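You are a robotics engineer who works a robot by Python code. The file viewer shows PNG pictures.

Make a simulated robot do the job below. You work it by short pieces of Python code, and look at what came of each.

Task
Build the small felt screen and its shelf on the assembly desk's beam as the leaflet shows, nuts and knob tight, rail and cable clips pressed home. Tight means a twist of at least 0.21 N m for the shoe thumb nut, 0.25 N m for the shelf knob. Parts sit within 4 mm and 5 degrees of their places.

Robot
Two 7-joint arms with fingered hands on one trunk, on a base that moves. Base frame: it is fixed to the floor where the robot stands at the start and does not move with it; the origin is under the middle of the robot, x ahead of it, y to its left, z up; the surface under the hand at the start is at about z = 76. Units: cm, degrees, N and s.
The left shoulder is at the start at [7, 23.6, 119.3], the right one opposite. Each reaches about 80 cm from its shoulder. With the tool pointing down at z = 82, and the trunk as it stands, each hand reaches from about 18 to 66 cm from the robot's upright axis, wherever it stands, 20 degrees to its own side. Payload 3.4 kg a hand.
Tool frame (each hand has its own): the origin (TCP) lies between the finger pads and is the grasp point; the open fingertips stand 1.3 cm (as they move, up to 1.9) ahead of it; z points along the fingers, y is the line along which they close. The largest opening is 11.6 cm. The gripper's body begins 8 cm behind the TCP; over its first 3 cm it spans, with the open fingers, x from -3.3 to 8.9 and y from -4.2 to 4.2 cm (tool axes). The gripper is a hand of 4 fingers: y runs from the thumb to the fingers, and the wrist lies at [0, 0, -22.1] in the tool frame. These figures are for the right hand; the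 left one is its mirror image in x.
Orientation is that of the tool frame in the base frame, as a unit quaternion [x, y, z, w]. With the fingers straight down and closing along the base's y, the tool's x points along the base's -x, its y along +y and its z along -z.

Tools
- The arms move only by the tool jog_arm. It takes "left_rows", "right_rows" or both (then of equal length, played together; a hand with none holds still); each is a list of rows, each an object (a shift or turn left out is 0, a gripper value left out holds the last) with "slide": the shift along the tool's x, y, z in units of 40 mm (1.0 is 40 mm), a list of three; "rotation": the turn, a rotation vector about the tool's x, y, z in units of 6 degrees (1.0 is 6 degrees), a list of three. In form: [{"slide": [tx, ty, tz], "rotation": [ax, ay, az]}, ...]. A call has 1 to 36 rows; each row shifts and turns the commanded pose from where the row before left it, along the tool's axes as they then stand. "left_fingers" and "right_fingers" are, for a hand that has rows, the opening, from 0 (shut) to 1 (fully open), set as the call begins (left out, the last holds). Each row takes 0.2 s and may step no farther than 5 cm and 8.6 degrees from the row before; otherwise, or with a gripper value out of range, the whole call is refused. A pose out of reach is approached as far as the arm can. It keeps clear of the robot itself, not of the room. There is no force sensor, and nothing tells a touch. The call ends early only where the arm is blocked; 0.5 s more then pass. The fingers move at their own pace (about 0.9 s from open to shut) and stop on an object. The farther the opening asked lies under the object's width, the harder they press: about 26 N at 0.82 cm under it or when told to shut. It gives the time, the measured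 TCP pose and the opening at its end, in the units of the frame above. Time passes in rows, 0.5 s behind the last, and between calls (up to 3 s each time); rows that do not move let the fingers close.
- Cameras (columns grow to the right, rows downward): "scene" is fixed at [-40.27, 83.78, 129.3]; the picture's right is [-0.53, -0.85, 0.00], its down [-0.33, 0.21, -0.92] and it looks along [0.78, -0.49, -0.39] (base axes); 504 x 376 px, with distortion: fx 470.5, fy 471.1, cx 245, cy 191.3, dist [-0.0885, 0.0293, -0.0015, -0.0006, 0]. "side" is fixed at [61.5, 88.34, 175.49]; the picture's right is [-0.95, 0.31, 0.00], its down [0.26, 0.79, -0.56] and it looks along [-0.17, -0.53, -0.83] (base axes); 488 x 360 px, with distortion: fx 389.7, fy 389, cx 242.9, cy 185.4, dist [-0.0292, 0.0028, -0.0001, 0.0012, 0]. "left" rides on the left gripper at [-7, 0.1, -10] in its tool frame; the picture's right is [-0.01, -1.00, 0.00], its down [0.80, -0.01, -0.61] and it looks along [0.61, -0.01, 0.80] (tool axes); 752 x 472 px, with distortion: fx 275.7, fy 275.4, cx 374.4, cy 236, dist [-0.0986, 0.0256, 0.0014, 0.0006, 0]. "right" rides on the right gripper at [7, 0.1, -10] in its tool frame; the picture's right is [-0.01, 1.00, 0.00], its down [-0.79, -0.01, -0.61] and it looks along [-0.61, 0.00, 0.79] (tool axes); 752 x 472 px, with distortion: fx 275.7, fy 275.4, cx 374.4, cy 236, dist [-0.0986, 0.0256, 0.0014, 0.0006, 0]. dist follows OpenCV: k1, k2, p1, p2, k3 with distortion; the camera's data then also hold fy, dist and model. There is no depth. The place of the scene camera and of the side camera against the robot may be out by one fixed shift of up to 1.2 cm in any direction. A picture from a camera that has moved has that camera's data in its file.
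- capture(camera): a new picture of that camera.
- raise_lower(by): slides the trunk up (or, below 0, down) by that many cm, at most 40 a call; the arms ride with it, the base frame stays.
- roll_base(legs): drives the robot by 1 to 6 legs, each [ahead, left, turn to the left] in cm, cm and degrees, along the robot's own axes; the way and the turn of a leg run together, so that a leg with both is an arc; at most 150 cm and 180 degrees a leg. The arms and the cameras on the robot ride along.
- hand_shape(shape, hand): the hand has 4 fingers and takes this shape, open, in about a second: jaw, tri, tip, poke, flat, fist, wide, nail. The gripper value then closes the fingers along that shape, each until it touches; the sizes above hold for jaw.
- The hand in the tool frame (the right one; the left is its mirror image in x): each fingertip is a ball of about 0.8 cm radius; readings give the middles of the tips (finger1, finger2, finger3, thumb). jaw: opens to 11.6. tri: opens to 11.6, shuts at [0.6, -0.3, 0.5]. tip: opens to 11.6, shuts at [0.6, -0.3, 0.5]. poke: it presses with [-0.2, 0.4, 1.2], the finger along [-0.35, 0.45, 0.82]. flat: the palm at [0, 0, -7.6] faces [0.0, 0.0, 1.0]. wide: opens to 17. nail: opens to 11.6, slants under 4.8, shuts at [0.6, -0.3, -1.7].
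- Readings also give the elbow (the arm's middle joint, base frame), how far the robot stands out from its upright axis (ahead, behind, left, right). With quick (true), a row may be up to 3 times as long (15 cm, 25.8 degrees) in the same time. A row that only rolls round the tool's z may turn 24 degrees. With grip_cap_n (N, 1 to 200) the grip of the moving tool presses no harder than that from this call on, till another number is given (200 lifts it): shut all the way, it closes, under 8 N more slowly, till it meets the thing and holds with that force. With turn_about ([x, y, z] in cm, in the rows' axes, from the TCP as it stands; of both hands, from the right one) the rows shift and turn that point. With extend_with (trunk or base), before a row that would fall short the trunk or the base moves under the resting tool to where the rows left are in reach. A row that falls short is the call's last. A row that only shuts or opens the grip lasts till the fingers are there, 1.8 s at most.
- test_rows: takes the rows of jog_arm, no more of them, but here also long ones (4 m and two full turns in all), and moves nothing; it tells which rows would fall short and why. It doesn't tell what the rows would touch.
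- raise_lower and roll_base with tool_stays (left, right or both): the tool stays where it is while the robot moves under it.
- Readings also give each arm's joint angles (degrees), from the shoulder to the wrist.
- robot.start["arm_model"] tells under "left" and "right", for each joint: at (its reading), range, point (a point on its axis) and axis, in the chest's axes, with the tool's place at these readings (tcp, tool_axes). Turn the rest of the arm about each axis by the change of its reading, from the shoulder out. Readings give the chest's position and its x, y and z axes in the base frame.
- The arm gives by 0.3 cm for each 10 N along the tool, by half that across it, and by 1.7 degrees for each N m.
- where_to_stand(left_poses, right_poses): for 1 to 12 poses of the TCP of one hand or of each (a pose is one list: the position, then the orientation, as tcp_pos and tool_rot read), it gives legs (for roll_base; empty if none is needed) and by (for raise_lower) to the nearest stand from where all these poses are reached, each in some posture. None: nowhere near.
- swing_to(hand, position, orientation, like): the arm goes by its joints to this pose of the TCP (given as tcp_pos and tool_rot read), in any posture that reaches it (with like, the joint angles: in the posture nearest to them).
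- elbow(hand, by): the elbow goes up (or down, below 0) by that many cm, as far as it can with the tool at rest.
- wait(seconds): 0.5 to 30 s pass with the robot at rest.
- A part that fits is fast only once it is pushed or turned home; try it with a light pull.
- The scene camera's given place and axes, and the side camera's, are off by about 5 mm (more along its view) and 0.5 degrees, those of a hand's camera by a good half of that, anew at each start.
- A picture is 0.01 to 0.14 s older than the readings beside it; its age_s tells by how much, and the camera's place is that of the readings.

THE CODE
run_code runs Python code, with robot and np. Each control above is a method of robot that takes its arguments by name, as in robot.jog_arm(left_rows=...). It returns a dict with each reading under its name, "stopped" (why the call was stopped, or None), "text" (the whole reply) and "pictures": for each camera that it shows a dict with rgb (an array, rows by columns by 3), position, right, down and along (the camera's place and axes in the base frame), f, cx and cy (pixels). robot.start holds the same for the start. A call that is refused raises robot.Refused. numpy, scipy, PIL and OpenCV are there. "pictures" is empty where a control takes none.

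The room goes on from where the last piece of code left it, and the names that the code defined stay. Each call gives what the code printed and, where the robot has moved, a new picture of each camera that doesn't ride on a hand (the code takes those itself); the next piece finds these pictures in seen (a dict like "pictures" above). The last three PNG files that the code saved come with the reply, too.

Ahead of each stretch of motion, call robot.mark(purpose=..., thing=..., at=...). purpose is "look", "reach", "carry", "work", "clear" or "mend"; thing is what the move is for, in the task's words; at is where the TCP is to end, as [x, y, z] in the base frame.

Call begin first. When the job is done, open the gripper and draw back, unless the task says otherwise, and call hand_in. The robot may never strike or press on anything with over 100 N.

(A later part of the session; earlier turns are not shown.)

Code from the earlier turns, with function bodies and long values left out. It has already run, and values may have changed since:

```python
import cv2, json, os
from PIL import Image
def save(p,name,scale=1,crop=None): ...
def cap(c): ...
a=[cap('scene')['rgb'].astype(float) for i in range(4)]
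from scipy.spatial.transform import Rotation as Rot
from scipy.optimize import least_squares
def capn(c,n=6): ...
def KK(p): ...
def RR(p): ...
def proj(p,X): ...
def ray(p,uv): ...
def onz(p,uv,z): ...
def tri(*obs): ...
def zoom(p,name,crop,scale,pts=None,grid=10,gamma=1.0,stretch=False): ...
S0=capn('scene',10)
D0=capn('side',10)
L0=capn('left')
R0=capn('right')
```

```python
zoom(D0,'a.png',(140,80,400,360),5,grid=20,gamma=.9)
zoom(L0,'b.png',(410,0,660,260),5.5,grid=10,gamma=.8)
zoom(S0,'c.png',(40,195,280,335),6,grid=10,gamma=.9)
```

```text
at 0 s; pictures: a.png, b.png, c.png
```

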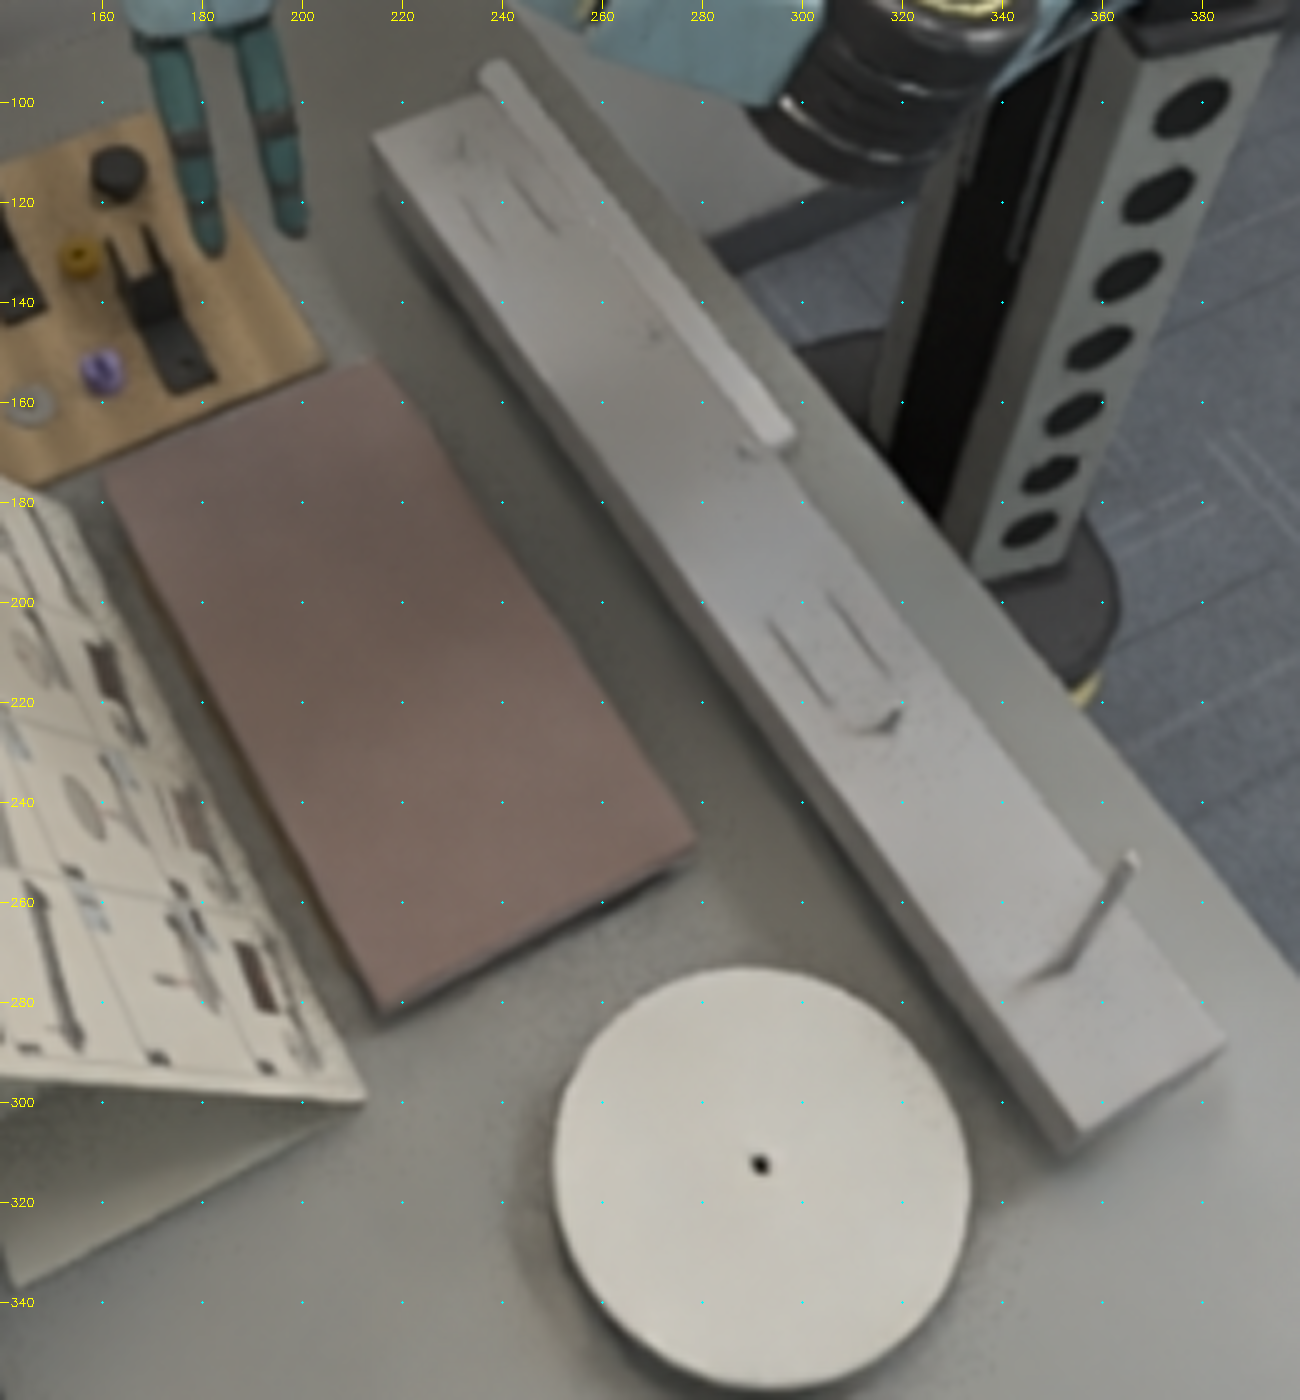

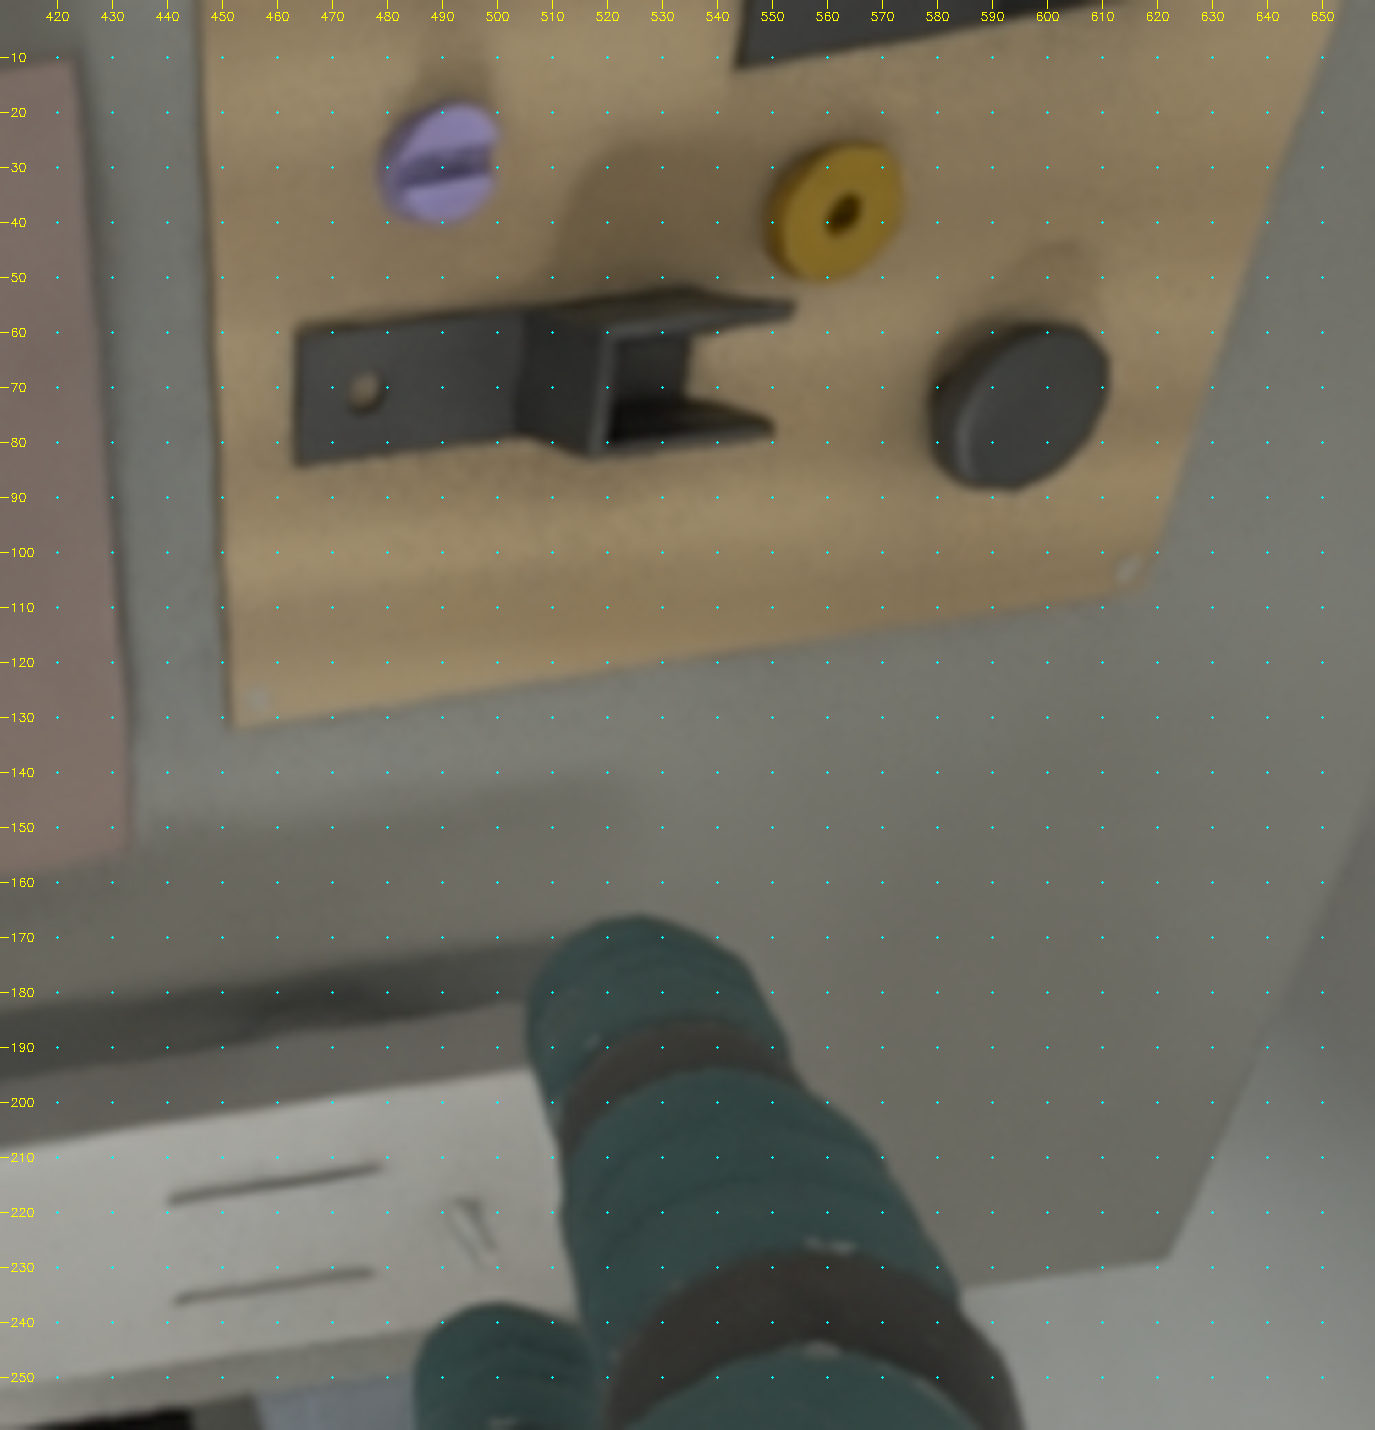

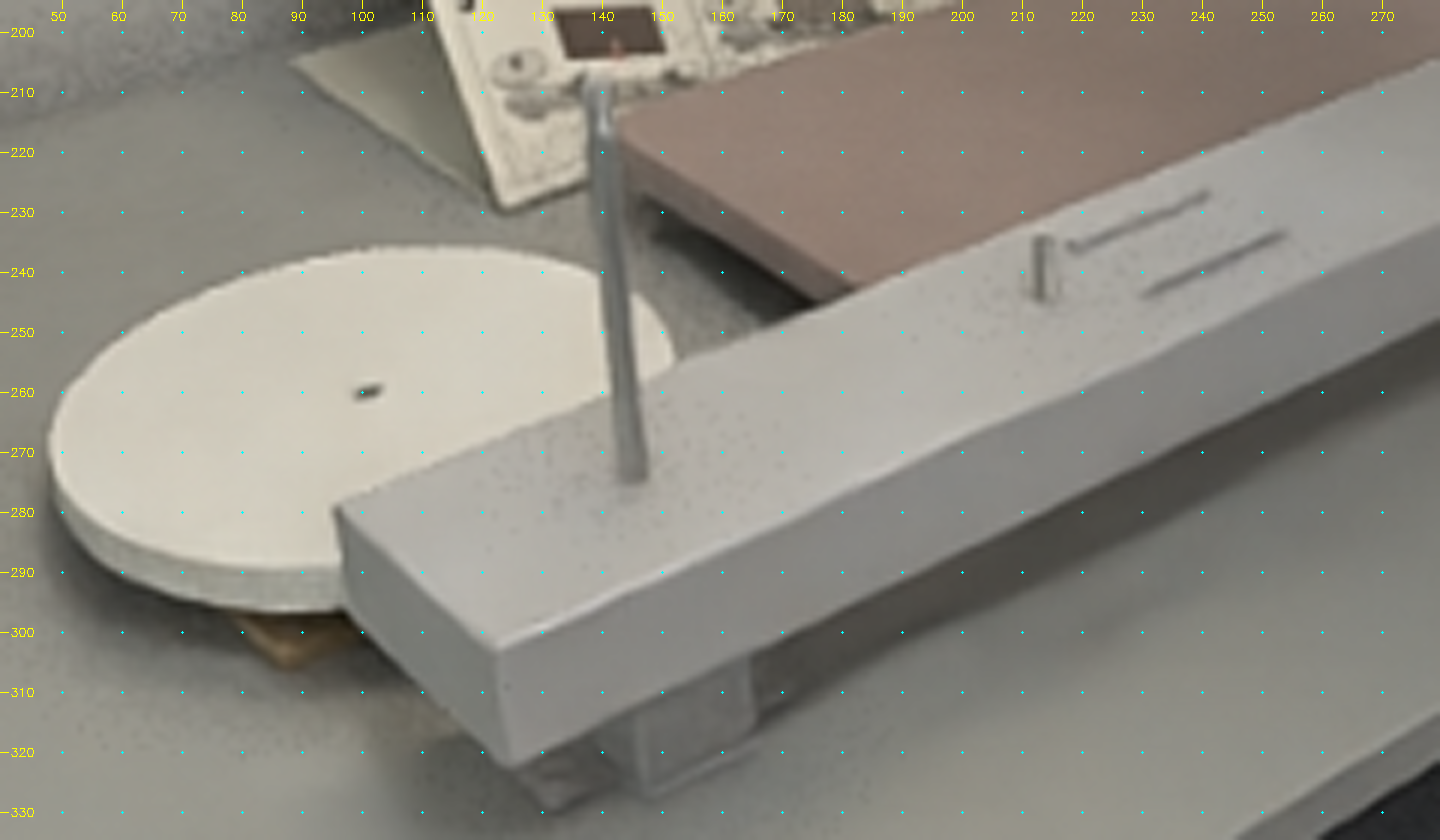

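```python
OBS={
'Bfr':dict(R=(481,139),D=(213.8,107)),
'Bnr':dict(R=(481,72),S=(385,182.5)),
'Bfl':dict(S=(95.5,279),D=(355.5,306.5),L=(118.5,256.5)),
'Bnl':dict(S=(122.5,302.5),D=(384.5,288)),
'studRtop':dict(R=(525.3,105.5),L=(498.5,228.5),S=(360.5,172.5)),
'studRbase':dict(R=(514,100.5),L=(494,219),S=(360,181.5)),
'peg1':dict(R=(671,50),L=(383.7,249.7),S=(322.7,205.3),D=(270.7,146)),
'peg2top':dict(L=(327,260),S=(292.5,217.3)),
'studLbase':dict(S=(213.3,244),D=(316,225)),
'studLtop':dict(S=(213.2,233.5),D=(319,220.5)),
'postbase':dict(S=(145,274),D=(352,272.5)),
'posttop':dict(S=(139.3,207),D=(366,251),L=(116.5,321)),
'shelfhole':dict(S=(101,259.8),D=(291.6,312.5),L=(118.2,179.8)),
'Pfl':dict(L=(151,80),D=(216,281)),
'Pfr':dict(L=(423,10),D=(160,174.5),S=(254,176.3)),
'Pnr':dict(L=(433,154),D=(214.7,150.8),R=(547,152)),
'Tnl':dict(L=(451.7,132),R=(516.5,160),D=(205,151.5)),
'Tnr':dict(L=(618,107),R=(371.5,185),D=(169.5,101.5)),
'knob':dict(R=(412.7,213),L=(597,73.7),S=(336.3,168.5),D=(163.3,112.7)),
'nutA':dict(R=(439.8,226.5),L=(563,38.5),D=(155.2,130.5)),
'nutB':dict(R=(447.2,265),D=(124.5,145),S=(283.3,163.3)),
'clipA':dict(R=(488.5,229.7),L=(491,29.7),D=(159.8,153.3),S=(284.4,176.3)),
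'clipB':dict(R=(423,270.2),D=(119.2,133.3),S=(295,158.7)),
'washer':dict(D=(145.4,160.5),S=(272.5,177.3)),
'sleevetop':dict(R=(409.5,296.2),D=(109.5,109.7),S=(304,135.3)),
'shoeAhole':dict(R=(495.8,204.7),L=(476,71),D=(176.7,152),S=(293.3,186.8)),
'shoeBhole':dict(R=(443.5,241.8),D=(142.7,138.2)),
'railRn':dict(R=(396,32.5),S=(420.5,206)),
'railRf':dict(R=(398.5,51),S=(414,203.5)),
'railLf':dict(S=(322,254),D=(294.5,169)),
'railLn':dict(S=(329,257.5),D=(299,166)),
'deskc':dict(R=(264,35.5),L=(622,228),S=(464,198)),
'leafbl':dict(L=(138,64),S=(123.5,229.5),D=(213,299.5)),
'leaftl':dict(S=(83,110),D=(135.5,294)),
'leaftr':dict(S=(217.5,88),D=(75.5,145),R=(570,387)),
}
CAM=dict(S=S0,D=D0,L=L0,R=R0)
def adj(p,d):
    q=dict(p); M=RR(p)@Rot.from_rotvec(np.radians(d[3:])).as_matrix().T
    q['position']=p['position']+d[:3]; q['right'],q['down'],q['along']=M; return q
names=list(OBS)
X0=np.array([tri(*[(CAM[c],uv) for c,uv in OBS[n].items()])[0] for n in names])
sig=dict(S=[.9]*3+[.5]*3,D=[.9]*3+[.5]*3,L=[.25]*3+[.35]*3,R=[.25]*3+[.35]*3)
def res(v):
    cams={c:adj(CAM[c],v[6*i:6*i+6]) for i,c in enumerate(CAM)}; X=v[24:].reshape(-1,3); r=[]
    for n,x in zip(names,X):
        for c,uv in OBS[n].items(): r+=list((proj(cams[c],x)[0]-uv)/.5)
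    for i,c in enumerate(CAM): r+=list(v[6*i:6*i+6]/sig[c])
    return np.array(r)
s=least_squares(res,np.r_[np.zeros(24),X0.ravel()],loss='soft_l1')
print(s.x[:24].reshape(4,6))
cams={c:adj(CAM[c],s.x[6*i:6*i+6]) for i,c in enumerate(CAM)}
PT=dict(zip(names,s.x[24:].reshape(-1,3)))
for n in names: print(n,PT[n],{c:np.round(proj(cams[c],PT[n])[0]-uv,1).tolist() for c,uv in OBS[n].items()})
```

```text
[[-0.5   0.11 -0.75  0.04  0.43  0.31]
 [-0.58 -0.36 -0.37  0.07 -0.19  0.3 ]
 [ 0.22 -0.09 -0.21  0.18 -0.22 -0.08]
 [-0.1   0.11  0.65  0.27  0.11 -0.07]]
Bfr [42.12 -2.29 84.43] {'R': [0.0, -0.1], 'D': [-0.3, -0.0]}
Bnr [33.47 -4.   84.45] {'R': [-0.0, -0.1], 'S': [-0.1, -0.0]}
Bfl [27.97 70.35 84.63] {'S': [0.1, 0.1], 'D': [0.4, -0.3], 'L': [-0.3, -0.4]}
Bnl [19.47 68.55 84.6 ] {'S': [-0.0, 0.0], 'D': [-0.0, -0.0]}
studRtop [36.88  1.52 87.14] {'R': [-0.0, 0.0], 'L': [-0.1, -0.0], 'S': [0.1, -0.1]}
studRbase [36.84  1.24 84.43] {'R': [0.2, 0.3], 'L': [0.1, 0.1], 'S': [0.5, 0.8]}
peg1 [30.41 19.26 84.95] {'R': [-0.2, -0.1], 'L': [-0.5, 0.7], 'S': [-0.1, -0.1], 'D': [-0.4, -0.0]}
peg2top [28.42 29.16 85.37] {'L': [-0.0, -0.0], 'S': [0.0, -0.0]}
studLbase [28.18 47.93 84.7 ] {'S': [0.1, -0.0], 'D': [0.0, 0.1]}
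studLtop [27.82 48.08 87.16] {'S': [0.1, -0.1], 'D': [0.0, 0.2]}
postbase [25.13 62.68 84.69] {'S': [0.1, -0.0], 'D': [0.0, 0.1]}
posttop [25.02 62.61 97.14] {'S': [-0.1, 0.3], 'D': [-0.4, -0.1], 'L': [-0.0, 0.3]}
shelfhole [41.74 66.04 79.88] {'S': [-0.1, -0.2], 'D': [0.1, 0.2], 'L': [0.2, -0.0]}
Pfl [57.   52.64 79.68] {'L': [0.0, 0.0], 'D': [-0.1, 0.0]}
Pfr [64.3  15.21 79.69] {'L': [-0.3, 0.0], 'D': [-0.9, -0.3], 'S': [0.7, 0.2]}
Pnr [45.71 11.66 79.43] {'L': [0.2, -0.0], 'D': [0.6, 0.3], 'R': [0.0, 0.2]}
Tnl [48.4   8.38 76.35] {'L': [0.3, -0.2], 'R': [0.2, -0.1], 'D': [0.2, 0.1]}
Tnr [ 53.55 -18.18  76.18] {'L': [-0.2, -0.2], 'R': [-0.1, 0.2], 'D': [3.1, -0.9]}
knob [ 58.17 -10.37  79.  ] {'R': [-0.0, 0.4], 'L': [0.0, 0.4], 'S': [-0.1, 0.5], 'D': [-0.4, 0.2]}
nutA [62.11 -4.42 77.85] {'R': [-0.0, -0.0], 'L': [-0.1, -0.1], 'D': [0.2, -0.2]}
nutB [72.86 -1.25 77.9 ] {'R': [0.1, 0.2], 'D': [-0.0, -0.1], 'S': [0.1, 0.3]}
clipA [62.6   5.85 78.29] {'R': [0.7, -0.4], 'L': [0.1, -0.2], 'D': [-0.3, -0.6], 'S': [0.1, 0.4]}
clipB [73.93 -6.71 78.23] {'R': [0.2, -0.3], 'D': [-0.5, -0.4], 'S': [-0.0, 0.1]}
washer [67.6   6.47 76.64] {'D': [-0.0, 0.7], 'S': [0.4, -0.3]}
sleevetop [ 74.49 -10.54  85.44] {'R': [0.1, 0.1], 'D': [-0.1, 0.1], 'S': [0.3, 0.0]}
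shoeAhole [57.47  6.43 77.04] {'R': [0.1, -0.1], 'L': [0.2, 0.1], 'D': [-0.4, 0.6], 'S': [-0.0, -0.1]}
shoeBhole [66.71 -2.86 77.14] {'R': [-0.1, 0.1], 'D': [0.2, 0.1]}
railRn [ 29.22 -14.37  77.03] {'R': [0.1, 0.1], 'S': [0.2, 0.0]}
railRf [ 31.5  -13.97  77.01] {'R': [-0.2, -0.2], 'S': [-1.1, -0.1]}
railLf [23.84 24.37 77.35] {'S': [-0.2, 0.1], 'D': [-0.0, -0.3]}
railLn [22.1  23.85 77.25] {'S': [0.1, -0.1], 'D': [0.0, 0.2]}
deskc [ 29.03 -33.69  75.08] {'R': [-0.1, -0.2], 'L': [-0.1, -0.4], 'S': [-0.2, -0.5]}
leafbl [58.86 56.07 76.45] {'L': [0.3, -0.1], 'S': [-0.2, -1.0], 'D': [0.3, 0.4]}
leaftl [ 73.19  58.85 102.58] {'S': [-0.5, 0.2], 'D': [-0.1, -0.4]}
leaftr [ 80.96  17.87 102.6 ] {'S': [-0.5, -0.4], 'D': [1.3, 0.2], 'R': [-0.4, 0.2]}
at 0 s; pictures: none, as the robot has not moved
```

```python
d=(PT['Bfl']+PT['Bnl']-PT['Bfr']-PT['Bnr'])/2; TH=np.degrees(np.arctan2(-d[0],d[1])); print(TH,np.linalg.norm(d))
RD=Rot.from_euler('z',TH,degrees=True).as_matrix()
def toD(X): return np.array(X,float)@RD
def toB(X): return np.array(X,float)@RD.T
for n in names: print(n,toD(PT[n]))
S,D,L,R=[cams[c] for c in 'SDLR']
print('stick',toD(onz(R,(558.5,139.5),76)),toD(onz(R,(742,107.5),76)),toD(onz(R,(558.5,139.5),78)))
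print('farstick',toD(onz(L,(190,66),78)),toD(onz(L,(385,17),78)))
print('shelf stick',toD(onz(S,(87.5,306),76)),toD(onz(L,(140,126),76)))
print('shelf rim',[toD(onz(D,uv,79.88)) for uv in [(250,312),(333.5,317),(290,273),(293,357)]])
print('shoe wall top',toD(tri((L,(521,60.5)),(R,(480.5,226.5)))[0]),toD(tri((L,(554,55)),(R,(458.5,229)),(D,(161,127)))[0]),toD(tri((L,(550,78)),(R,(458,218.5)),(D,(168.5,124.3)))[0]))
print('shoe plate',[toD(onz(L,uv,77.0)) for uv in [(463.5,59),(463,84),(505,57),(503,78),(535,62)]])
print('desk edge',[toD(onz(S,uv,76)) for uv in [(464,198),(400,230),(300,284),(250,313)]],[toD(onz(D,uv,76)) for uv in [(245,90),(300,152),(355,220),(400,275)]])
print('leg',toD(onz(S,(403,376),20)), toD(onz(S,(428,228),73)))
print('column foot',[onz(D,uv,z) for uv,z in [((336,195),25),((352,194),25),((316,165),25)]])
print('col top',[tri((D,(368,91)),(D,(368,91.1)))[0]][0:0])
zoom(S,'a.png',(380,0,504,376),3.5,grid=20)
zoom(D,'b.png',(280,0,420,240),5,grid=20)
```

```text
10.97413589256862 73.94576236684088
Bfr [ 40.91 -10.26  84.43]
Bnr [ 32.1  -10.3   84.45]
Bfl [40.85 63.74 84.63]
Bnl [32.16 63.59 84.6 ]
studRtop [36.49 -5.53 87.14]
studRbase [36.4  -5.8  84.43]
peg1 [33.52 13.12 84.95]
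peg2top [33.45 23.21 85.37]
studLbase [36.79 41.69 84.7 ]
studLtop [36.46 41.9  87.16]
postbase [36.61 56.75 84.69]
posttop [36.48 56.7  97.14]
shelfhole [53.54 56.88 79.88]
Pfl [65.98 40.83 79.68]
Pfr [66.02  2.69 79.69]
Pnr [47.09  2.74 79.43]
Tnl [49.11 -0.98 76.35]
Tnr [ 49.11 -28.04  76.18]
knob [ 55.13 -21.26  79.  ]
nutA [ 60.13 -16.16  77.85]
nutB [ 71.29 -15.1   77.9 ]
clipA [62.57 -6.18 78.29]
clipB [ 71.3  -20.66  78.23]
washer [67.6  -6.52 76.64]
sleevetop [ 71.12 -24.52  85.44]
shoeAhole [57.64 -4.62 77.04]
shoeBhole [ 64.94 -15.51  77.14]
railRn [ 25.95 -19.67  77.03]
railRf [ 28.26 -19.71  77.01]
railLf [28.04 19.39 77.35]
railLn [26.23 19.21 77.25]
deskc [ 22.08 -38.6   75.08]
leafbl [68.46 43.84 76.45]
leaftl [ 83.06  43.84 102.58]
leaftr [ 82.88   2.13 102.6 ]
stick [46.65  6.53 76.  ] [46.72 37.28 76.  ] [45.78  5.28 78.  ]
farstick [66.33 35.28 78.  ] [66.17  7.28 78.  ]
shelf stick [46.47 63.76 76.  ] [60.41 50.06 76.  ]
shelf rim [array([62.28, 51.86, 79.88]), array([45.3 , 62.63, 79.88]), array([48.44, 48.15, 79.88]), array([58.73, 65.51, 79.88])]
shoe wall top [58.78 -9.03 81.62] [ 58.72 -13.23  81.48] [ 56.11 -13.19  81.53]
shoe plate [array([59.49, -2.84, 77.  ]), array([56.19, -2.7 , 77.  ]), array([58.87, -8.71, 77.  ]), array([56.13, -8.58, 77.  ]), array([ 57.62, -13.09,  77.  ])]
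desk edge [array([ 21.11, -36.08,  76.  ]), array([23.57, -5.26, 76.  ]), array([25.12, 29.66, 76.  ]), array([25.17, 43.07, 76.  ])] [array([ 23.6 , -20.37,  76.  ]), array([22.12, 13.83, 76.  ]), array([22.13, 42.61, 76.  ]), array([21.99, 61.78, 76.  ])]
leg [ 22.11 -20.09  20.  ] [ 21.83 -17.08  73.  ]
column foot [array([-8.42, 10.04, 25.  ]), array([-15.63,  11.81,  25.  ]), array([-6.69, -8.54, 25.  ])]
col top []
at 0 s; pictures: a.png, b.png
```

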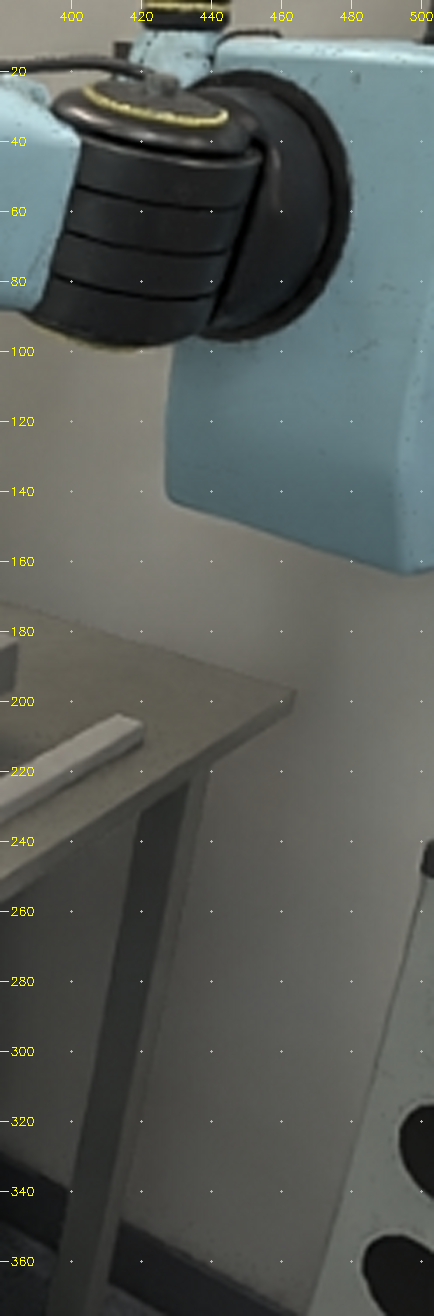

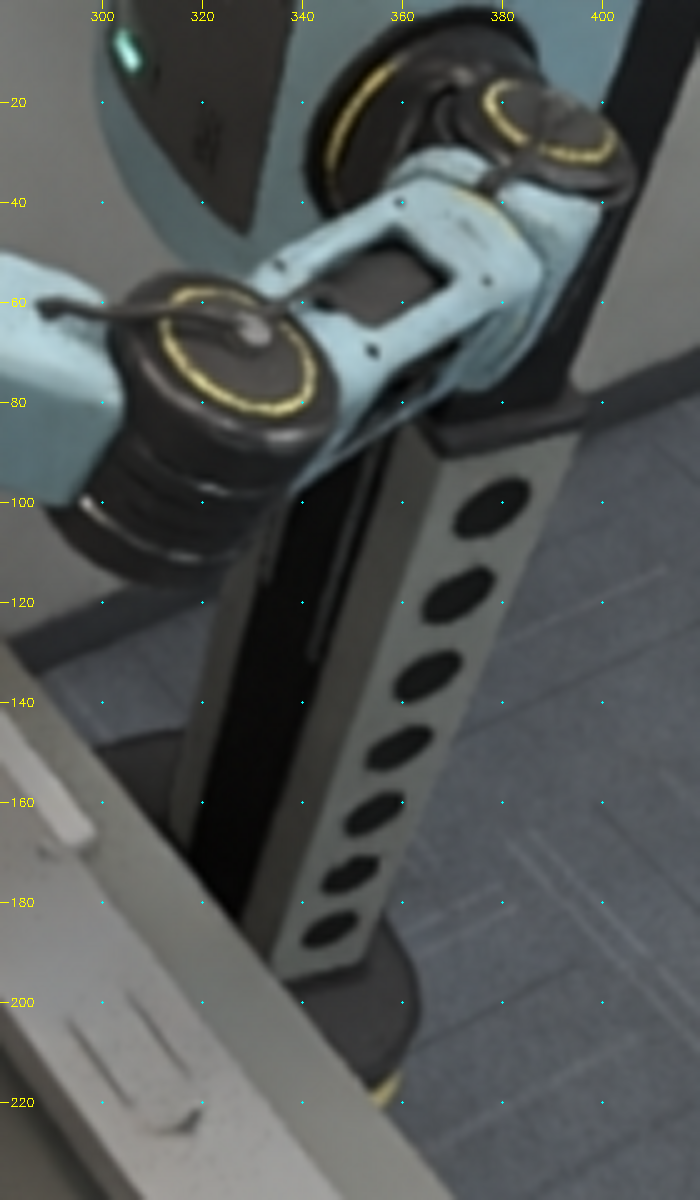

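```python
print('right wall floor',[toD(onz(D,uv,0)) for uv in [(290,134),(400,89),(459,64)]])
def ona(p,uv,a):
    o=toD(p['position']);d=toD(ray(p,uv));return o+d*(a-o[0])/d[0]
def onl(p,uv,l):
    o=toD(p['position']);d=toD(ray(p,uv));return o+d*(l-o[1])/d[1]
for a in (23,25,27): print('leg',a,ona(S,(433,225),a),ona(S,(419,235),a+4),ona(S,(406,370),a))
def ony(p,uv,y):
    o=p['position'];d=ray(p,uv);return o+d*(y-o[1])/d[1]
for y in (0,8,14): print('chest',y,ony(S,(427,140),y),ony(S,(495,164),y),ony(D,(299,10),y))
print('base',[onz(D,uv,22) for uv in [(363,200),(356,222),(300,150),(357,184)]])
AM=robot.start['arm_model']
def fk_chest(h,q,full=False):
    m=AM[h]; Rr=np.eye(3); t=np.zeros(3); pts=[];axs=[]
    for i in range(7):
        p=np.array(m['point'][i]); a=np.array(m['axis'][i]); a=a/np.linalg.norm(a)
        pts.append(Rr@p+t); axs.append(Rr@a)
        Ri=Rot.from_rotvec(a*np.radians(q[i]-m['at'][i])).as_matrix()
        t=t+Rr@(p-Ri@p); Rr=Rr@Ri
    T=Rr@np.array(m['tcp'])+t; A=Rr@np.array(m['tool_axes']).T
    return (T,A,np.array(pts),np.array(axs)) if full else (T,A)
for h in ('left','right'):
    T,A,pts,axs=fk_chest(h,AM[h]['at'],True); print(h,np.linalg.norm(pts[3]-pts[1]),np.linalg.norm(pts[5]-pts[3]))
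    T,A,pts,axs=fk_chest(h,[0,0,0,2,0,0,0],True); print(T,A,pts,np.linalg.norm(pts[5]-pts[1]))
def Rdown(yaw):  # tool straight down; yaw about the vertical in the desk frame (0: tool x = -ahead)
    return RD@Rot.from_euler('z',yaw,degrees=True).as_matrix()@np.diag([-1.,1,-1])
def pose(pD,Rm): return list(map(float,toB(pD)))+list(map(float,Rot.from_matrix(Rm).as_quat()))
print(robot.where_to_stand(right_poses=[pose([71.3,-20.7,78],Rdown(0)),pose([71.3,-15,78],Rdown(0)),pose([36.5,-5.5,86],Rdown(0)),pose([33.5,13.1,86],Rdown(0))],left_poses=[pose([62.6,-6.2,78],Rdown(0)),pose([57.6,-11,80],Rdown(0)),pose([36.5,56.7,98],Rdown(0)),pose([33.5,23,86],Rdown(0))]))
```

```text
right wall floor [array([-22.02, -47.23,   0.  ]), array([-106.03,  -45.4 ,    0.  ]), array([-159.43,  -44.97,    0.  ])]
leg 23 [ 23.   -22.69  71.46] [ 27.   -24.    66.37] [ 23.   -23.57  19.52]
leg 25 [ 25.   -27.49  69.04] [ 29.   -28.47  63.93] [ 25.   -28.4   14.89]
leg 27 [ 27.   -32.28  66.61] [ 31.   -32.94  61.5 ] [ 27.   -33.23  10.26]
chest 0 [20.08  0.   99.73] [ 4.03  0.   99.23] [ 16.92  -0.   114.99]
chest 8 [ 14.27   8.   102.48] [ -0.24   8.   102.03] [ 20.92   8.   120.46]
chest 14 [  9.92  14.   104.54] [ -3.45  14.   104.12] [ 23.92  14.   124.56]
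base [array([-20.5 ,  14.84,  22.  ]), array([-12.11,  24.25,  22.  ]), array([ -4.21, -21.65,  22.  ]), array([-21.99,   5.92,  22.  ])]
left 27.501932659360502 30.482946051850035
[  8.74  23.6  -79.87] [[ 0.    1.    0.04]
 [ 1.   -0.   -0.  ]
 [-0.    0.04 -1.  ]] [[  6.69  16.91   0.03]
 [  6.69  23.6    0.03]
 [  6.71  23.6   -8.17]
 [  9.62  23.61 -27.31]
 [  7.13  23.6  -37.13]
 [  7.91  23.6  -57.75]
 [  8.12  23.6  -63.24]] 57.79139328971134
right 27.498634511553476 30.47966699293153
[  8.72 -23.63 -79.89] [[-0.    1.    0.04]
 [ 1.    0.    0.  ]
 [ 0.    0.04 -1.  ]] [[  6.69 -16.93   0.03]
 [  6.69 -23.62   0.02]
 [  6.71 -23.62  -8.19]
 [  9.63 -23.62 -27.32]
 [  7.13 -23.62 -37.13]
 [  7.9  -23.62 -57.75]
 [  8.1  -23.62 -63.25]] 57.78419781129479
{'stopped': None, 'text': 'legs: None\nby: None', 'legs': None, 'by': None, 'pictures': {}}
at 0 s; pictures: scene, side
```

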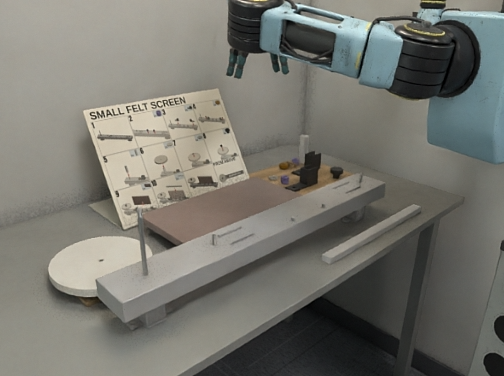

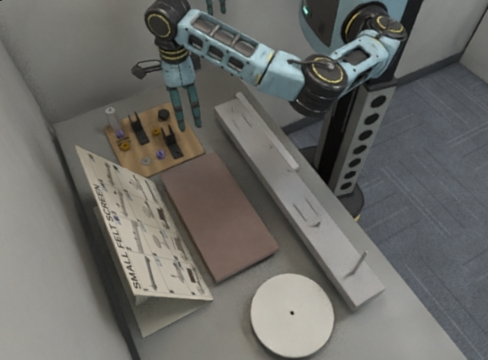

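```python
def Rz(d): return Rot.from_euler('z',d,degrees=True).as_matrix()
def ik(h,pC,RC,q0,wreg=0.002):
    rg=np.array(AM[h]['range'],float); lo,hi=rg[:,0]+2,rg[:,1]-2; q0=np.clip(q0,lo+.1,hi-.1)
    def f(q):
        T,A=fk_chest(h,q); return np.r_[T-pC,Rot.from_matrix(A@RC.T).as_rotvec()*30,wreg*(q-q0)]
    s=least_squares(f,q0,bounds=(lo,hi),max_nfev=60); return s.x,np.linalg.norm(s.fun[:6])
def chest_of(stand):  # a,l,heading(desk),z
    return toB([stand[0],stand[1],stand[3]]),RD@Rz(stand[2])
def ikD(h,stand,pD,Rm,q0):
    c,Rc=chest_of(stand); q,e=ik(h,Rc.T@(toB(pD)-c),Rc.T@Rm,np.array(q0,float))
    el=toD(Rc@fk_chest(h,q,True)[2][3]+c); return q,e,el
for q in ([70,45,70,80,80,90,0],[70,45,-70,80,-80,90,0]):
    print(fk_chest('right',q,True)[0:3:2])
```

```text
(array([ -0.91, -73.17,  -7.04]), array([[  6.69, -16.93,   0.03],
       [  6.7 , -23.62,   0.03],
       [ 12.16, -29.42,  -1.94],
       [ 23.43, -44.86,  -4.97],
       [ 21.82, -54.08,  -1.1 ],
       [ 13.87, -70.11,   9.17],
       [ 10.2 , -70.87,   5.14]]))
(array([ 50.16, -18.85, -25.47]), array([[  6.69, -16.93,   0.03],
       [  6.7 , -23.62,   0.03],
       [ 12.16, -29.42,  -1.94],
       [ 27.01, -41.06,  -6.26],
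       [ 36.73, -38.23,  -6.48],
       [ 54.18, -27.26,  -5.38],
       [ 53.18, -25.17, -10.37]]))
at 0 s; pictures: none, as the robot has not moved
```

```python
QN=[70,45,-70,80,-80,90,0]
T={'clipB':[71.3,-20.7,77.5],'nutB':[71.3,-15.1,77.3],'sleeve':[71.1,-24.5,84],'clipA':[62.6,-6.2,77.5],'shoeA':[57.6,-11,80.5],'peg1':[33.5,13.1,86],'peg2':[33.5,23.2,86],'studR':[36.5,-5.5,86],'studL':[36.5,41.8,86],'post':[36.5,56.7,98]}
for stand in [(3,8,25,112),(5,12,25,112),(11,11,0,112),(6,8,15,112)]:
    print(stand)
    for n,p in T.items():
        q,e,el=ikD('right',stand,p,Rdown(0),QN); c,Rc=chest_of(stand)
        print('  ',n,np.round(q),round(e,2),'elbow',np.round(el),'rel',np.round(Rc.T@(toB(p)-c)))
```

```text
(3, 8, 25, 112)
   clipB [ 65.  61. -74.  51. -95.  78. 104.] 0.0 elbow [ 42. -25. 106.] rel [ 50. -55. -34.]
   nutB [ 66.  57. -74.  55. -98.  79. 111.] 0.0 elbow [ 43. -23. 106.] rel [ 52. -50. -35.]
   sleeve [ 71.  67. -72.  53. -96.  86. 100.] 0.0 elbow [ 41. -27. 109.] rel [ 48. -58. -28.]
   clipA [  59.   64.  -71.   88. -103.   80.  138.] 0.0 elbow [ 41. -26. 105.] rel [ 48. -38. -34.]
   shoeA [ 61.  81. -75. 105. -98.  78. 140.] 0.0 elbow [ 36. -32. 109.] rel [ 41. -40. -32.]
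   peg1 [ 155.   -8. -145.  134.  -22.   23.  170.] 1.07 elbow [ 29.   0. 135.] rel [ 30.  -8. -26.]
   peg2 [ 147.  -18. -142.  112.  -14.   32.  168.] 0.0 elbow [ 29.   5. 132.] rel [ 34.   1. -26.]
   studR [  -2.   60.   -4.  142. -109.  113.  165.] 4.67 elbow [ 31. -31.  98.] rel [ 25. -26. -26.]
   studL [ 108.  -21. -128.   54.  -43.   66.  170.] 4.23 elbow [ 36.  10. 118.] rel [ 45.  16. -26.]
   post [ 105.  -21. -101.   42.  -64.   76.  170.] 13.44 elbow [ 35.  11. 118.] rel [ 51.  30. -14.]
(5, 12, 25, 112)
   clipB [ 63.  68. -75.  56. -93.  76. 102.] 0.0 elbow [ 42. -24. 107.] rel [ 46. -58. -34.]
   nutB [ 63.  65. -74.  62. -96.  77. 110.] 0.0 elbow [ 43. -23. 106.] rel [ 49. -53. -35.]
   sleeve [ 69.  74. -72.  57. -94.  85.  97.] 0.0 elbow [ 41. -26. 109.] rel [ 44. -61. -28.]
   clipA [  58.   73.  -74.   95. -100.   77.  137.] 0.0 elbow [ 40. -26. 107.] rel [ 45. -41. -34.]
   shoeA [ 61.  89. -78. 110. -96.  74. 136.] 0.0 elbow [ 35. -30. 111.] rel [ 38. -43. -32.]
   peg1 [   8.   36.  -33.  142. -136.  113.  170.] 7.6 elbow [ 33. -18.  90.] rel [ 26. -11. -26.]
   peg2 [ 157.  -21. -142.  123.    2.   26.  156.] 0.0 elbow [ 27.   9. 134.] rel [ 31.  -2. -26.]
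   studR [  7. 110. -26. 142. -84.  66. 158.] 6.8 elbow [ 33. -30. 121.] rel [ 21. -29. -26.]
   studL [ 122.  -21. -136.   73.  -27.   54.  170.] 3.53 elbow [ 36.  13. 124.] rel [ 41.  14. -26.]
   post [ 111.  -21. -108.   46.  -53.   76.  170.] 10.85 elbow [ 37.  14. 120.] rel [ 47.  27. -14.]
(11, 11, 0, 112)
   clipB [  72.   31.  -78.   44. -102.   81.  103.] 0.0 elbow [ 42. -24. 105.] rel [ 60. -32. -34.]
   nutB [  72.   27.  -78.   48. -104.   82.  110.] 0.0 elbow [ 42. -23. 105.] rel [ 60. -26. -35.]
   sleeve [  78.   37.  -77.   48. -101.   88.  100.] 0.0 elbow [ 41. -27. 108.] rel [ 60. -36. -28.]
   clipA [  61.   34.  -71.   83. -114.   89.  135.] 0.0 elbow [ 39. -26. 101.] rel [ 52. -17. -34.]
   shoeA [  60.   50.  -69.  101. -109.   91.  138.] 0.0 elbow [ 35. -32. 103.] rel [ 47. -22. -32.]
   peg1 [  30.   17.  -64.  130. -137.  113.  170.] 7.65 elbow [ 32. -18.  89.] rel [ 23.   2. -26.]
   peg2 [ 145.  -21. -120.  110.  -27.   37.  170.] 3.46 elbow [ 33.  -1. 132.] rel [ 23.  12. -26.]
   studR [  39.   49.  -52.  142. -110.  113.  169.] 3.15 elbow [ 32. -32.  98.] rel [ 26. -16. -26.]
   studL [  48.  -21.  -73.   81. -134.   98.  170.] 11.96 elbow [37. -0. 96.] rel [ 26.  31. -26.]
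   post [120. -21. -99.  74. -50.  57. 170.] 22.55 elbow [ 39.  -0. 124.] rel [ 26.  46. -14.]
(6, 8, 15, 112)
   clipB [  69.   48.  -75.   50. -100.   80.  106.] 0.0 elbow [ 42. -26. 105.] rel [ 56. -45. -34.]
   nutB [  69.   44.  -75.   53. -102.   81.  113.] 0.0 elbow [ 43. -24. 105.] rel [ 57. -39. -35.]
   sleeve [  74.   55.  -73.   54. -100.   88.  103.] 0.0 elbow [ 41. -29. 108.] rel [ 54. -48. -28.]
   clipA [  60.   50.  -69.   86. -109.   85.  138.] 0.0 elbow [ 41. -27. 103.] rel [ 51. -28. -34.]
   shoeA [  60.   66.  -70.  104. -104.   85.  142.] 0.0 elbow [ 37. -33. 106.] rel [ 45. -32. -32.]
   peg1 [ 160.  -20. -138.  128.    3.   24.  148.] 0.0 elbow [ 26.   1. 135.] rel [ 28.  -2. -26.]
   peg2 [ 145.  -21. -132.  107.  -19.   36.  170.] 1.18 elbow [ 31.   2. 131.] rel [ 30.   8. -26.]
   studR [  23.   56.  -33.  142. -110.  113.  170.] 3.68 elbow [ 33. -32.  98.] rel [ 26. -21. -26.]
   studL [  64.  -21.  -68.   60. -124.   96.  170.] 8.07 elbow [ 37.   5. 102.] rel [ 38.  25. -26.]
   post [ 108.  -21. -100.   55.  -61.   68.  170.] 18.2 elbow [ 38.   5. 119.] rel [ 42.  39. -14.]
at 0 s; pictures: none, as the robot has not moved
```

```python
for st in [(3,10,25),(5,10,15)]:
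  print(st)
  for n,p in T.items():
    for z in ([112,117] if p[0]>50 else [122,132]):
        stand=st+(z,)
        q,e,el=ikD('right',stand,p,Rdown(180),QN); c,Rc=chest_of(stand)
        print('  ',n,z,np.round(q),round(e,2),'elbow',np.round(el),'rel',np.round(Rc.T@(toB(p)-c)))
for yaw in (90,-90): print(yaw,toD(Rdown(yaw)[:,0]),ikD('right',(3,10,25,112),T['clipB'],Rdown(yaw),QN)[0],ikD('right',(3,10,25,130),T['peg1'],Rdown(yaw),QN)[0])
```

```text
(3, 10, 25)
   clipB 112 [ 66.  62. -76.  48. -93.  77. -80.] 0.0 elbow [ 42. -23. 106.] rel [ 49. -57. -34.]
   clipB 117 [ 62.  56. -77.  38. -92.  72. -84.] 0.0 elbow [ 42. -21. 109.] rel [ 49. -57. -40.]
   nutB 112 [ 67.  59. -77.  53. -95.  78. -71.] 0.0 elbow [ 42. -22. 106.] rel [ 51. -52. -35.]
   nutB 117 [ 63.  54. -78.  45. -94.  72. -75.] 0.0 elbow [ 43. -20. 109.] rel [ 51. -52. -40.]
   sleeve 112 [ 72.  68. -75.  50. -95.  85. -83.] 0.0 elbow [ 41. -25. 109.] rel [ 47. -60. -28.]
   sleeve 117 [ 67.  64. -76.  45. -93.  79. -85.] 0.0 elbow [ 41. -24. 112.] rel [ 47. -60. -33.]
   clipA 112 [  64.   68.  -78.   89. -100.   77.  -44.] 0.0 elbow [ 40. -25. 107.] rel [ 47. -40. -34.]
   clipA 117 [  60.   64.  -81.   83. -101.   71.  -45.] 0.0 elbow [ 41. -24. 110.] rel [ 47. -40. -40.]
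   shoeA 112 [ 62.  83. -77. 105. -97.  77. -43.] 0.0 elbow [ 35. -31. 110.] rel [ 41. -42. -32.]
   shoeA 117 [  58.   80.  -80.  101. -100.   70.  -43.] 0.0 elbow [ 36. -30. 114.] rel [ 41. -42. -36.]
   peg1 122 [  58.   43.  -90.  130. -122.   88.   23.] 0.0 elbow [ 43. -16. 110.] rel [ 29. -10. -36.]
   peg1 132 [  48.   40.  -96.  116. -134.   77.   19.] 0.0 elbow [ 41. -15. 117.] rel [ 29. -10. -46.]
   peg2 122 [  64.   22.  -91.  111. -117.   88.   24.] 0.0 elbow [ 44.  -5. 110.] rel [ 33.  -1. -36.]
   peg2 132 [  54.   19.  -97.   98. -127.   78.   20.] 0.0 elbow [ 41.  -5. 116.] rel [ 33.  -1. -46.]
   studR 122 [  50.   90.  -88.  142. -120.   68.   -7.] 1.6 elbow [ 33. -32. 120.] rel [ 24. -28. -36.]
   studR 132 [  41.   79.  -96.  130. -137.   58.    0.] 0.0 elbow [ 35. -30. 126.] rel [ 24. -28. -46.]
   studL 122 [  71.  -19.  -93.   48. -105.   81.    3.] 0.0 elbow [ 36.  12. 114.] rel [ 44.  15. -36.]
   studL 132 [  57.  -21.  -90.   37. -119.   71.   -3.] 1.59 elbow [ 32.  11. 119.] rel [ 44.  15. -46.]
   post 122 [ 87. -21. -90.  49. -94.  77.   5.] 10.61 elbow [ 36.  13. 121.] rel [ 50.  28. -24.]
   post 132 [  73.  -21.  -90.   47. -107.   71.    4.] 11.26 elbow [ 35.  13. 125.] rel [ 50.  28. -34.]
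(5, 10, 15)
   clipB 112 [ 72.  46. -80.  42. -96.  79. -80.] 0.0 elbow [ 42. -23. 106.] rel [ 56. -47. -34.]
   clipB 117 [ 68.  39. -81.  29. -94.  73. -86.] 0.01 elbow [ 42. -20. 109.] rel [ 56. -47. -40.]
   nutB 112 [ 72.  43. -81.  46. -97.  79. -72.] 0.0 elbow [ 42. -22. 106.] rel [ 58. -41. -35.]
   nutB 117 [ 68.  37. -82.  36. -96.  73. -76.] 0.0 elbow [ 43. -19. 109.] rel [ 58. -41. -40.]
   sleeve 112 [ 78.  52. -78.  45. -97.  86. -83.] 0.0 elbow [ 41. -26. 109.] rel [ 55. -50. -28.]
   sleeve 117 [ 73.  49. -79.  40. -95.  80. -85.] 0.0 elbow [ 41. -24. 112.] rel [ 55. -50. -33.]
   clipA 112 [  68.   52.  -81.   83. -102.   80.  -44.] 0.0 elbow [ 40. -26. 105.] rel [ 51. -31. -34.]
   clipA 117 [  64.   49.  -84.   78. -104.   74.  -45.] 0.0 elbow [ 40. -25. 109.] rel [ 51. -31. -40.]
   shoeA 112 [  66.   68.  -77.  101. -101.   82.  -42.] 0.0 elbow [ 35. -31. 107.] rel [ 45. -34. -32.]
   shoeA 117 [  62.   65.  -81.   97. -104.   75.  -42.] 0.0 elbow [ 36. -31. 111.] rel [ 45. -34. -36.]
   peg1 122 [  61.   30.  -93.  124. -121.   90.   20.] 0.0 elbow [ 42. -16. 110.] rel [ 28.  -4. -36.]
   peg1 132 [  51.   28.  -99.  111. -132.   79.   15.] 0.0 elbow [ 39. -16. 116.] rel [ 28.  -4. -46.]
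   peg2 122 [  65.    9.  -94.  104. -116.   88.   21.] 0.0 elbow [ 42.  -6. 110.] rel [ 31.   5. -36.]
   peg2 132 [  55.    7. -100.   91. -125.   78.   16.] 0.0 elbow [ 39.  -6. 116.] rel [ 31.   5. -46.]
   studR 122 [  53.   77.  -88.  142. -122.   77.   -6.] 0.21 elbow [ 31. -34. 117.] rel [ 26. -23. -36.]
   studR 132 [  44.   67.  -95.  127. -136.   66.   -4.] 0.0 elbow [ 33. -32. 122.] rel [ 26. -23. -46.]
   studL 122 [  66.  -21.  -90.   57. -114.   81.    4.] 3.86 elbow [ 36.   7. 112.] rel [ 39.  23. -36.]
   studL 132 [  52.  -21.  -90.   49. -126.   72.   -1.] 5.37 elbow [ 33.   6. 117.] rel [ 39.  23. -46.]
   post 122 [ 85. -21. -90.  61. -96.  73.   7.] 15.33 elbow [ 38.   7. 120.] rel [ 43.  37. -24.]
   post 132 [  69.  -21.  -90.   58. -112.   69.    5.] 15.79 elbow [ 37.   7. 123.] rel [ 43.  37. -34.]
90 [-0. -1.  0.] [ 65.84  61.78 -75.56  48.08 -93.72  77.44  10.28] [  34.04   39.92  -78.49  119.75 -138.92   87.74  101.32]
-90 [-0.  1.  0.] [  66.6    61.84  -76.99   48.05  -92.95   77.12 -169.7 ] [  64.52   38.2  -109.55  119.73 -126.54   71.79  -63.85]
at 0 s; pictures: none, as the robot has not moved
```

```python
from scipy.spatial.transform import Slerp
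ST=dict(robot.start); LOG=[]
def upd(r):
    for k,v in r.items():
        if k not in('pictures',): ST[k]=v
    if r.get('stopped'): print('STOPPED:',r['stopped'])
    return r
def tcp(h): return toD(ST[h+'_tcp_pos']),Rot.from_quat(ST[h+'_tool_rot']).as_matrix()
def yawtilt(Rm):
    M=RD.T@Rm@np.diag([-1.,1,-1]); return Rot.from_matrix(M).as_euler('xyz',degrees=True)
def show(h='right'):
    p,Rm=tcp(h); print(h,'t',ST['time_s'],'pD',p,'rpy',yawtilt(Rm),'w',ST[h+'_width'],'q',ST[h+'_joint angles'],'elbow',toD(ST[h+'_elbow']),'chest z',ST['chest position'][2])
def mark(purpose,thing,pD): robot.mark(purpose=purpose,thing=thing,at=[round(float(v),2) for v in toB(pD)])
def rows_from(poses):
    rows=[]
    for (p0,R0_),(p1,R1_) in zip(poses[:-1],poses[1:]):
        rows.append({'slide':list(map(float,R0_.T@toB(p1-p0)/4)),'rotation':list(map(float,np.degrees(Rot.from_matrix(R0_.T@R1_).as_rotvec())/6))})
    return rows
def plan(start,wps,v=3.5,w=7.5,blend=3.0,n=None,ease=True):
    P=[np.array(start[0],float)]+[np.array(x[0],float) for x in wps]; Rs=[start[1]]
    for x in wps: Rs.append(Rs[-1] if x[1] is None else x[1])
    seg=[max(np.linalg.norm(P[i+1]-P[i])/v,np.degrees(Rot.from_matrix(Rs[i].T@Rs[i+1]).magnitude())/w,1e-4) for i in range(len(wps))]
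    cs=np.r_[0,np.cumsum(seg)]; sl=Slerp(cs,Rot.from_matrix(np.array(Rs))); P=np.array(P)
    lin=lambda s:np.array([np.interp(s,cs,P[:,k]) for k in range(3)])
    def pos(s):
        for i in range(1,len(cs)-1):
            b=min(blend/v,seg[i-1]/2,seg[i]/2)
            if abs(s-cs[i])<b:
                t=(s-cs[i]+b)/(2*b); return (1-t)**2*lin(cs[i]-b)+2*t*(1-t)*P[i]+t*t*lin(cs[i]+b)
        return lin(s)
    if n is None: n=max(1,int(np.ceil(cs[-1]+(2 if ease and cs[-1]>1 else 0))))
    wts=np.ones(n)
    if ease and n>=3:
        wts[0]=wts[-1]=.35
        if n>=5: wts[1]=wts[-2]=.75
    ss=np.clip(np.r_[0,np.cumsum(wts)]/wts.sum()*cs[-1],0,cs[-1])
    return [(pos(s),sl(s).as_matrix()) for s in ss]
def go(h,wps,fingers=None,test=False,hold=0,extra={},start=None,quiet=False,**k):
    rows=rows_from(plan(start or tcp(h),wps,**k))+[{}]*hold
    if test: print(robot.test_rows(**{h+'_rows':rows[:36]})['text']); return
    for i in range(0,len(rows),36):
        a={h+'_rows':rows[i:i+36]}; a.update(extra)
        if fingers is not None: a[h+'_fingers']=float(fingers)
        r=upd(robot.jog_arm(**a))
        if r.get('stopped'): break
    if not quiet: show(h)
    return r
def stand_now():
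    x,y,hd=ST['robot x, y, heading']; p=toD([x,y,0]); return p[0],p[1],hd-TH
def leg_to(a,l,hd):
    a0,l0,h0=stand_now(); d=Rz(h0).T@np.array([a-a0,l-l0,0]); th=np.radians(hd-h0)
    if abs(th)>1e-3:
        V=np.array([[np.sin(th),-(1-np.cos(th))],[1-np.cos(th),np.sin(th)]])/th; d=np.linalg.solve(V,d[:2])
    return [float(d[0]),float(d[1]),float(hd-h0)]
PICS={}
def shot(name,h='right',n=3):
    p=capn(h,n); p['tcp']=tcp(h); p['hand']=h; p['tips']=np.array(ST[h+'_fingertips']); PICS[name]=p; return p
PICS['R0']=R0;R0['tcp']=tcp('right');R0['hand']='right';R0['tips']=np.array(ST['right_fingertips'])
PICS['L0']=L0;L0['tcp']=tcp('left');L0['hand']='left';L0['tips']=np.array(ST['left_fingertips'])
mark('reach','cable clip',[62.6,-6.2,78])
print(leg_to(3,10,25))
r=upd(robot.roll_base(legs=[leg_to(3,10,25)])); print(r['text']); print(stand_now()); show(); show('left')
r=upd(robot.hand_shape(shape='tri',hand='right')); print(ST['right_fingertips'],ST['right_width'])
p=shot('R1'); save(p,'a.png',2); p=shot('L1','left'); save(p,'b.png',2)
```

```text
[4.211519673302399, 9.93237840725123, 36.17413589256862]
time_s: 2.3
left_tcp_pos: [31.72, 59.65, 111.72]
left_tool_rot: [-0.314, 0.949, 0.0, -0.001]
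left_width: 11.58
left_shape: jaw
left_fingertips: [[-1.93, 6.64, 0.48], [1.91, 6.56, 0.44], [1.95, -6.62, 0.51], [-1.9, -6.6, 0.51]]
left_joint angles: [101.4, 36.6, -80.7, 75.6, -84.9, 107.7, -49.4]
left_elbow: [2.89, 58.64, 124.28]
right_tcp_pos: [41.13, 18.2, 112.72]
right_tool_rot: [-0.314, 0.949, 0.0, -0.002]
right_width: 11.58
right_shape: jaw
right_fingertips: [[1.95, 6.59, 0.49], [-1.89, 6.57, 0.49], [-1.86, -6.62, 0.54], [1.9, -6.54, 0.52]]
right_joint angles: [-12.4, 146.6, 33.3, 119.5, -36.5, 72.5, 134.6]
right_elbow: [34.85, -10.94, 142.33]
trunk travel left (down, up): [-70.0, 24.0]
robot x, y, heading: [1.1, 10.45, 36.7]
stands out: [63.7, 26.3, 44.4, 44.9]
chest position: [1.08, 10.63, 119.4]
chest axes: [[0.8028, 0.5962, -0.002], [-0.5962, 0.8028, 0.0012], [0.0024, 0.0003, 1.0]]
(np.float64(3.069207732725628), np.float64(10.049500678808734), np.float64(25.725864107431384))
right t 2.3 pD [ 43.84  10.04 112.72] rpy [ 0.07  0.22 25.64] w 11.58 q [-12.4, 146.6, 33.3, 119.5, -36.5, 72.5, 134.6] elbow [ 32.13 -17.37 142.33] chest z 119.4
left t 2.3 pD [ 42.5   52.52 111.72] rpy [ 0.04  0.11 25.64] w 11.58 q [101.4, 36.6, -80.7, 75.6, -84.9, 107.7, -49.4] elbow [ 14.    57.02 124.28] chest z 119.4
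[[1.95, 6.59, 0.49], [-1.89, 6.57, 0.49], [-1.86, -6.62, 0.54], [1.9, -6.54, 0.52]] 11.58
at 3 s; pictures: scene, side, a.png, b.png
```

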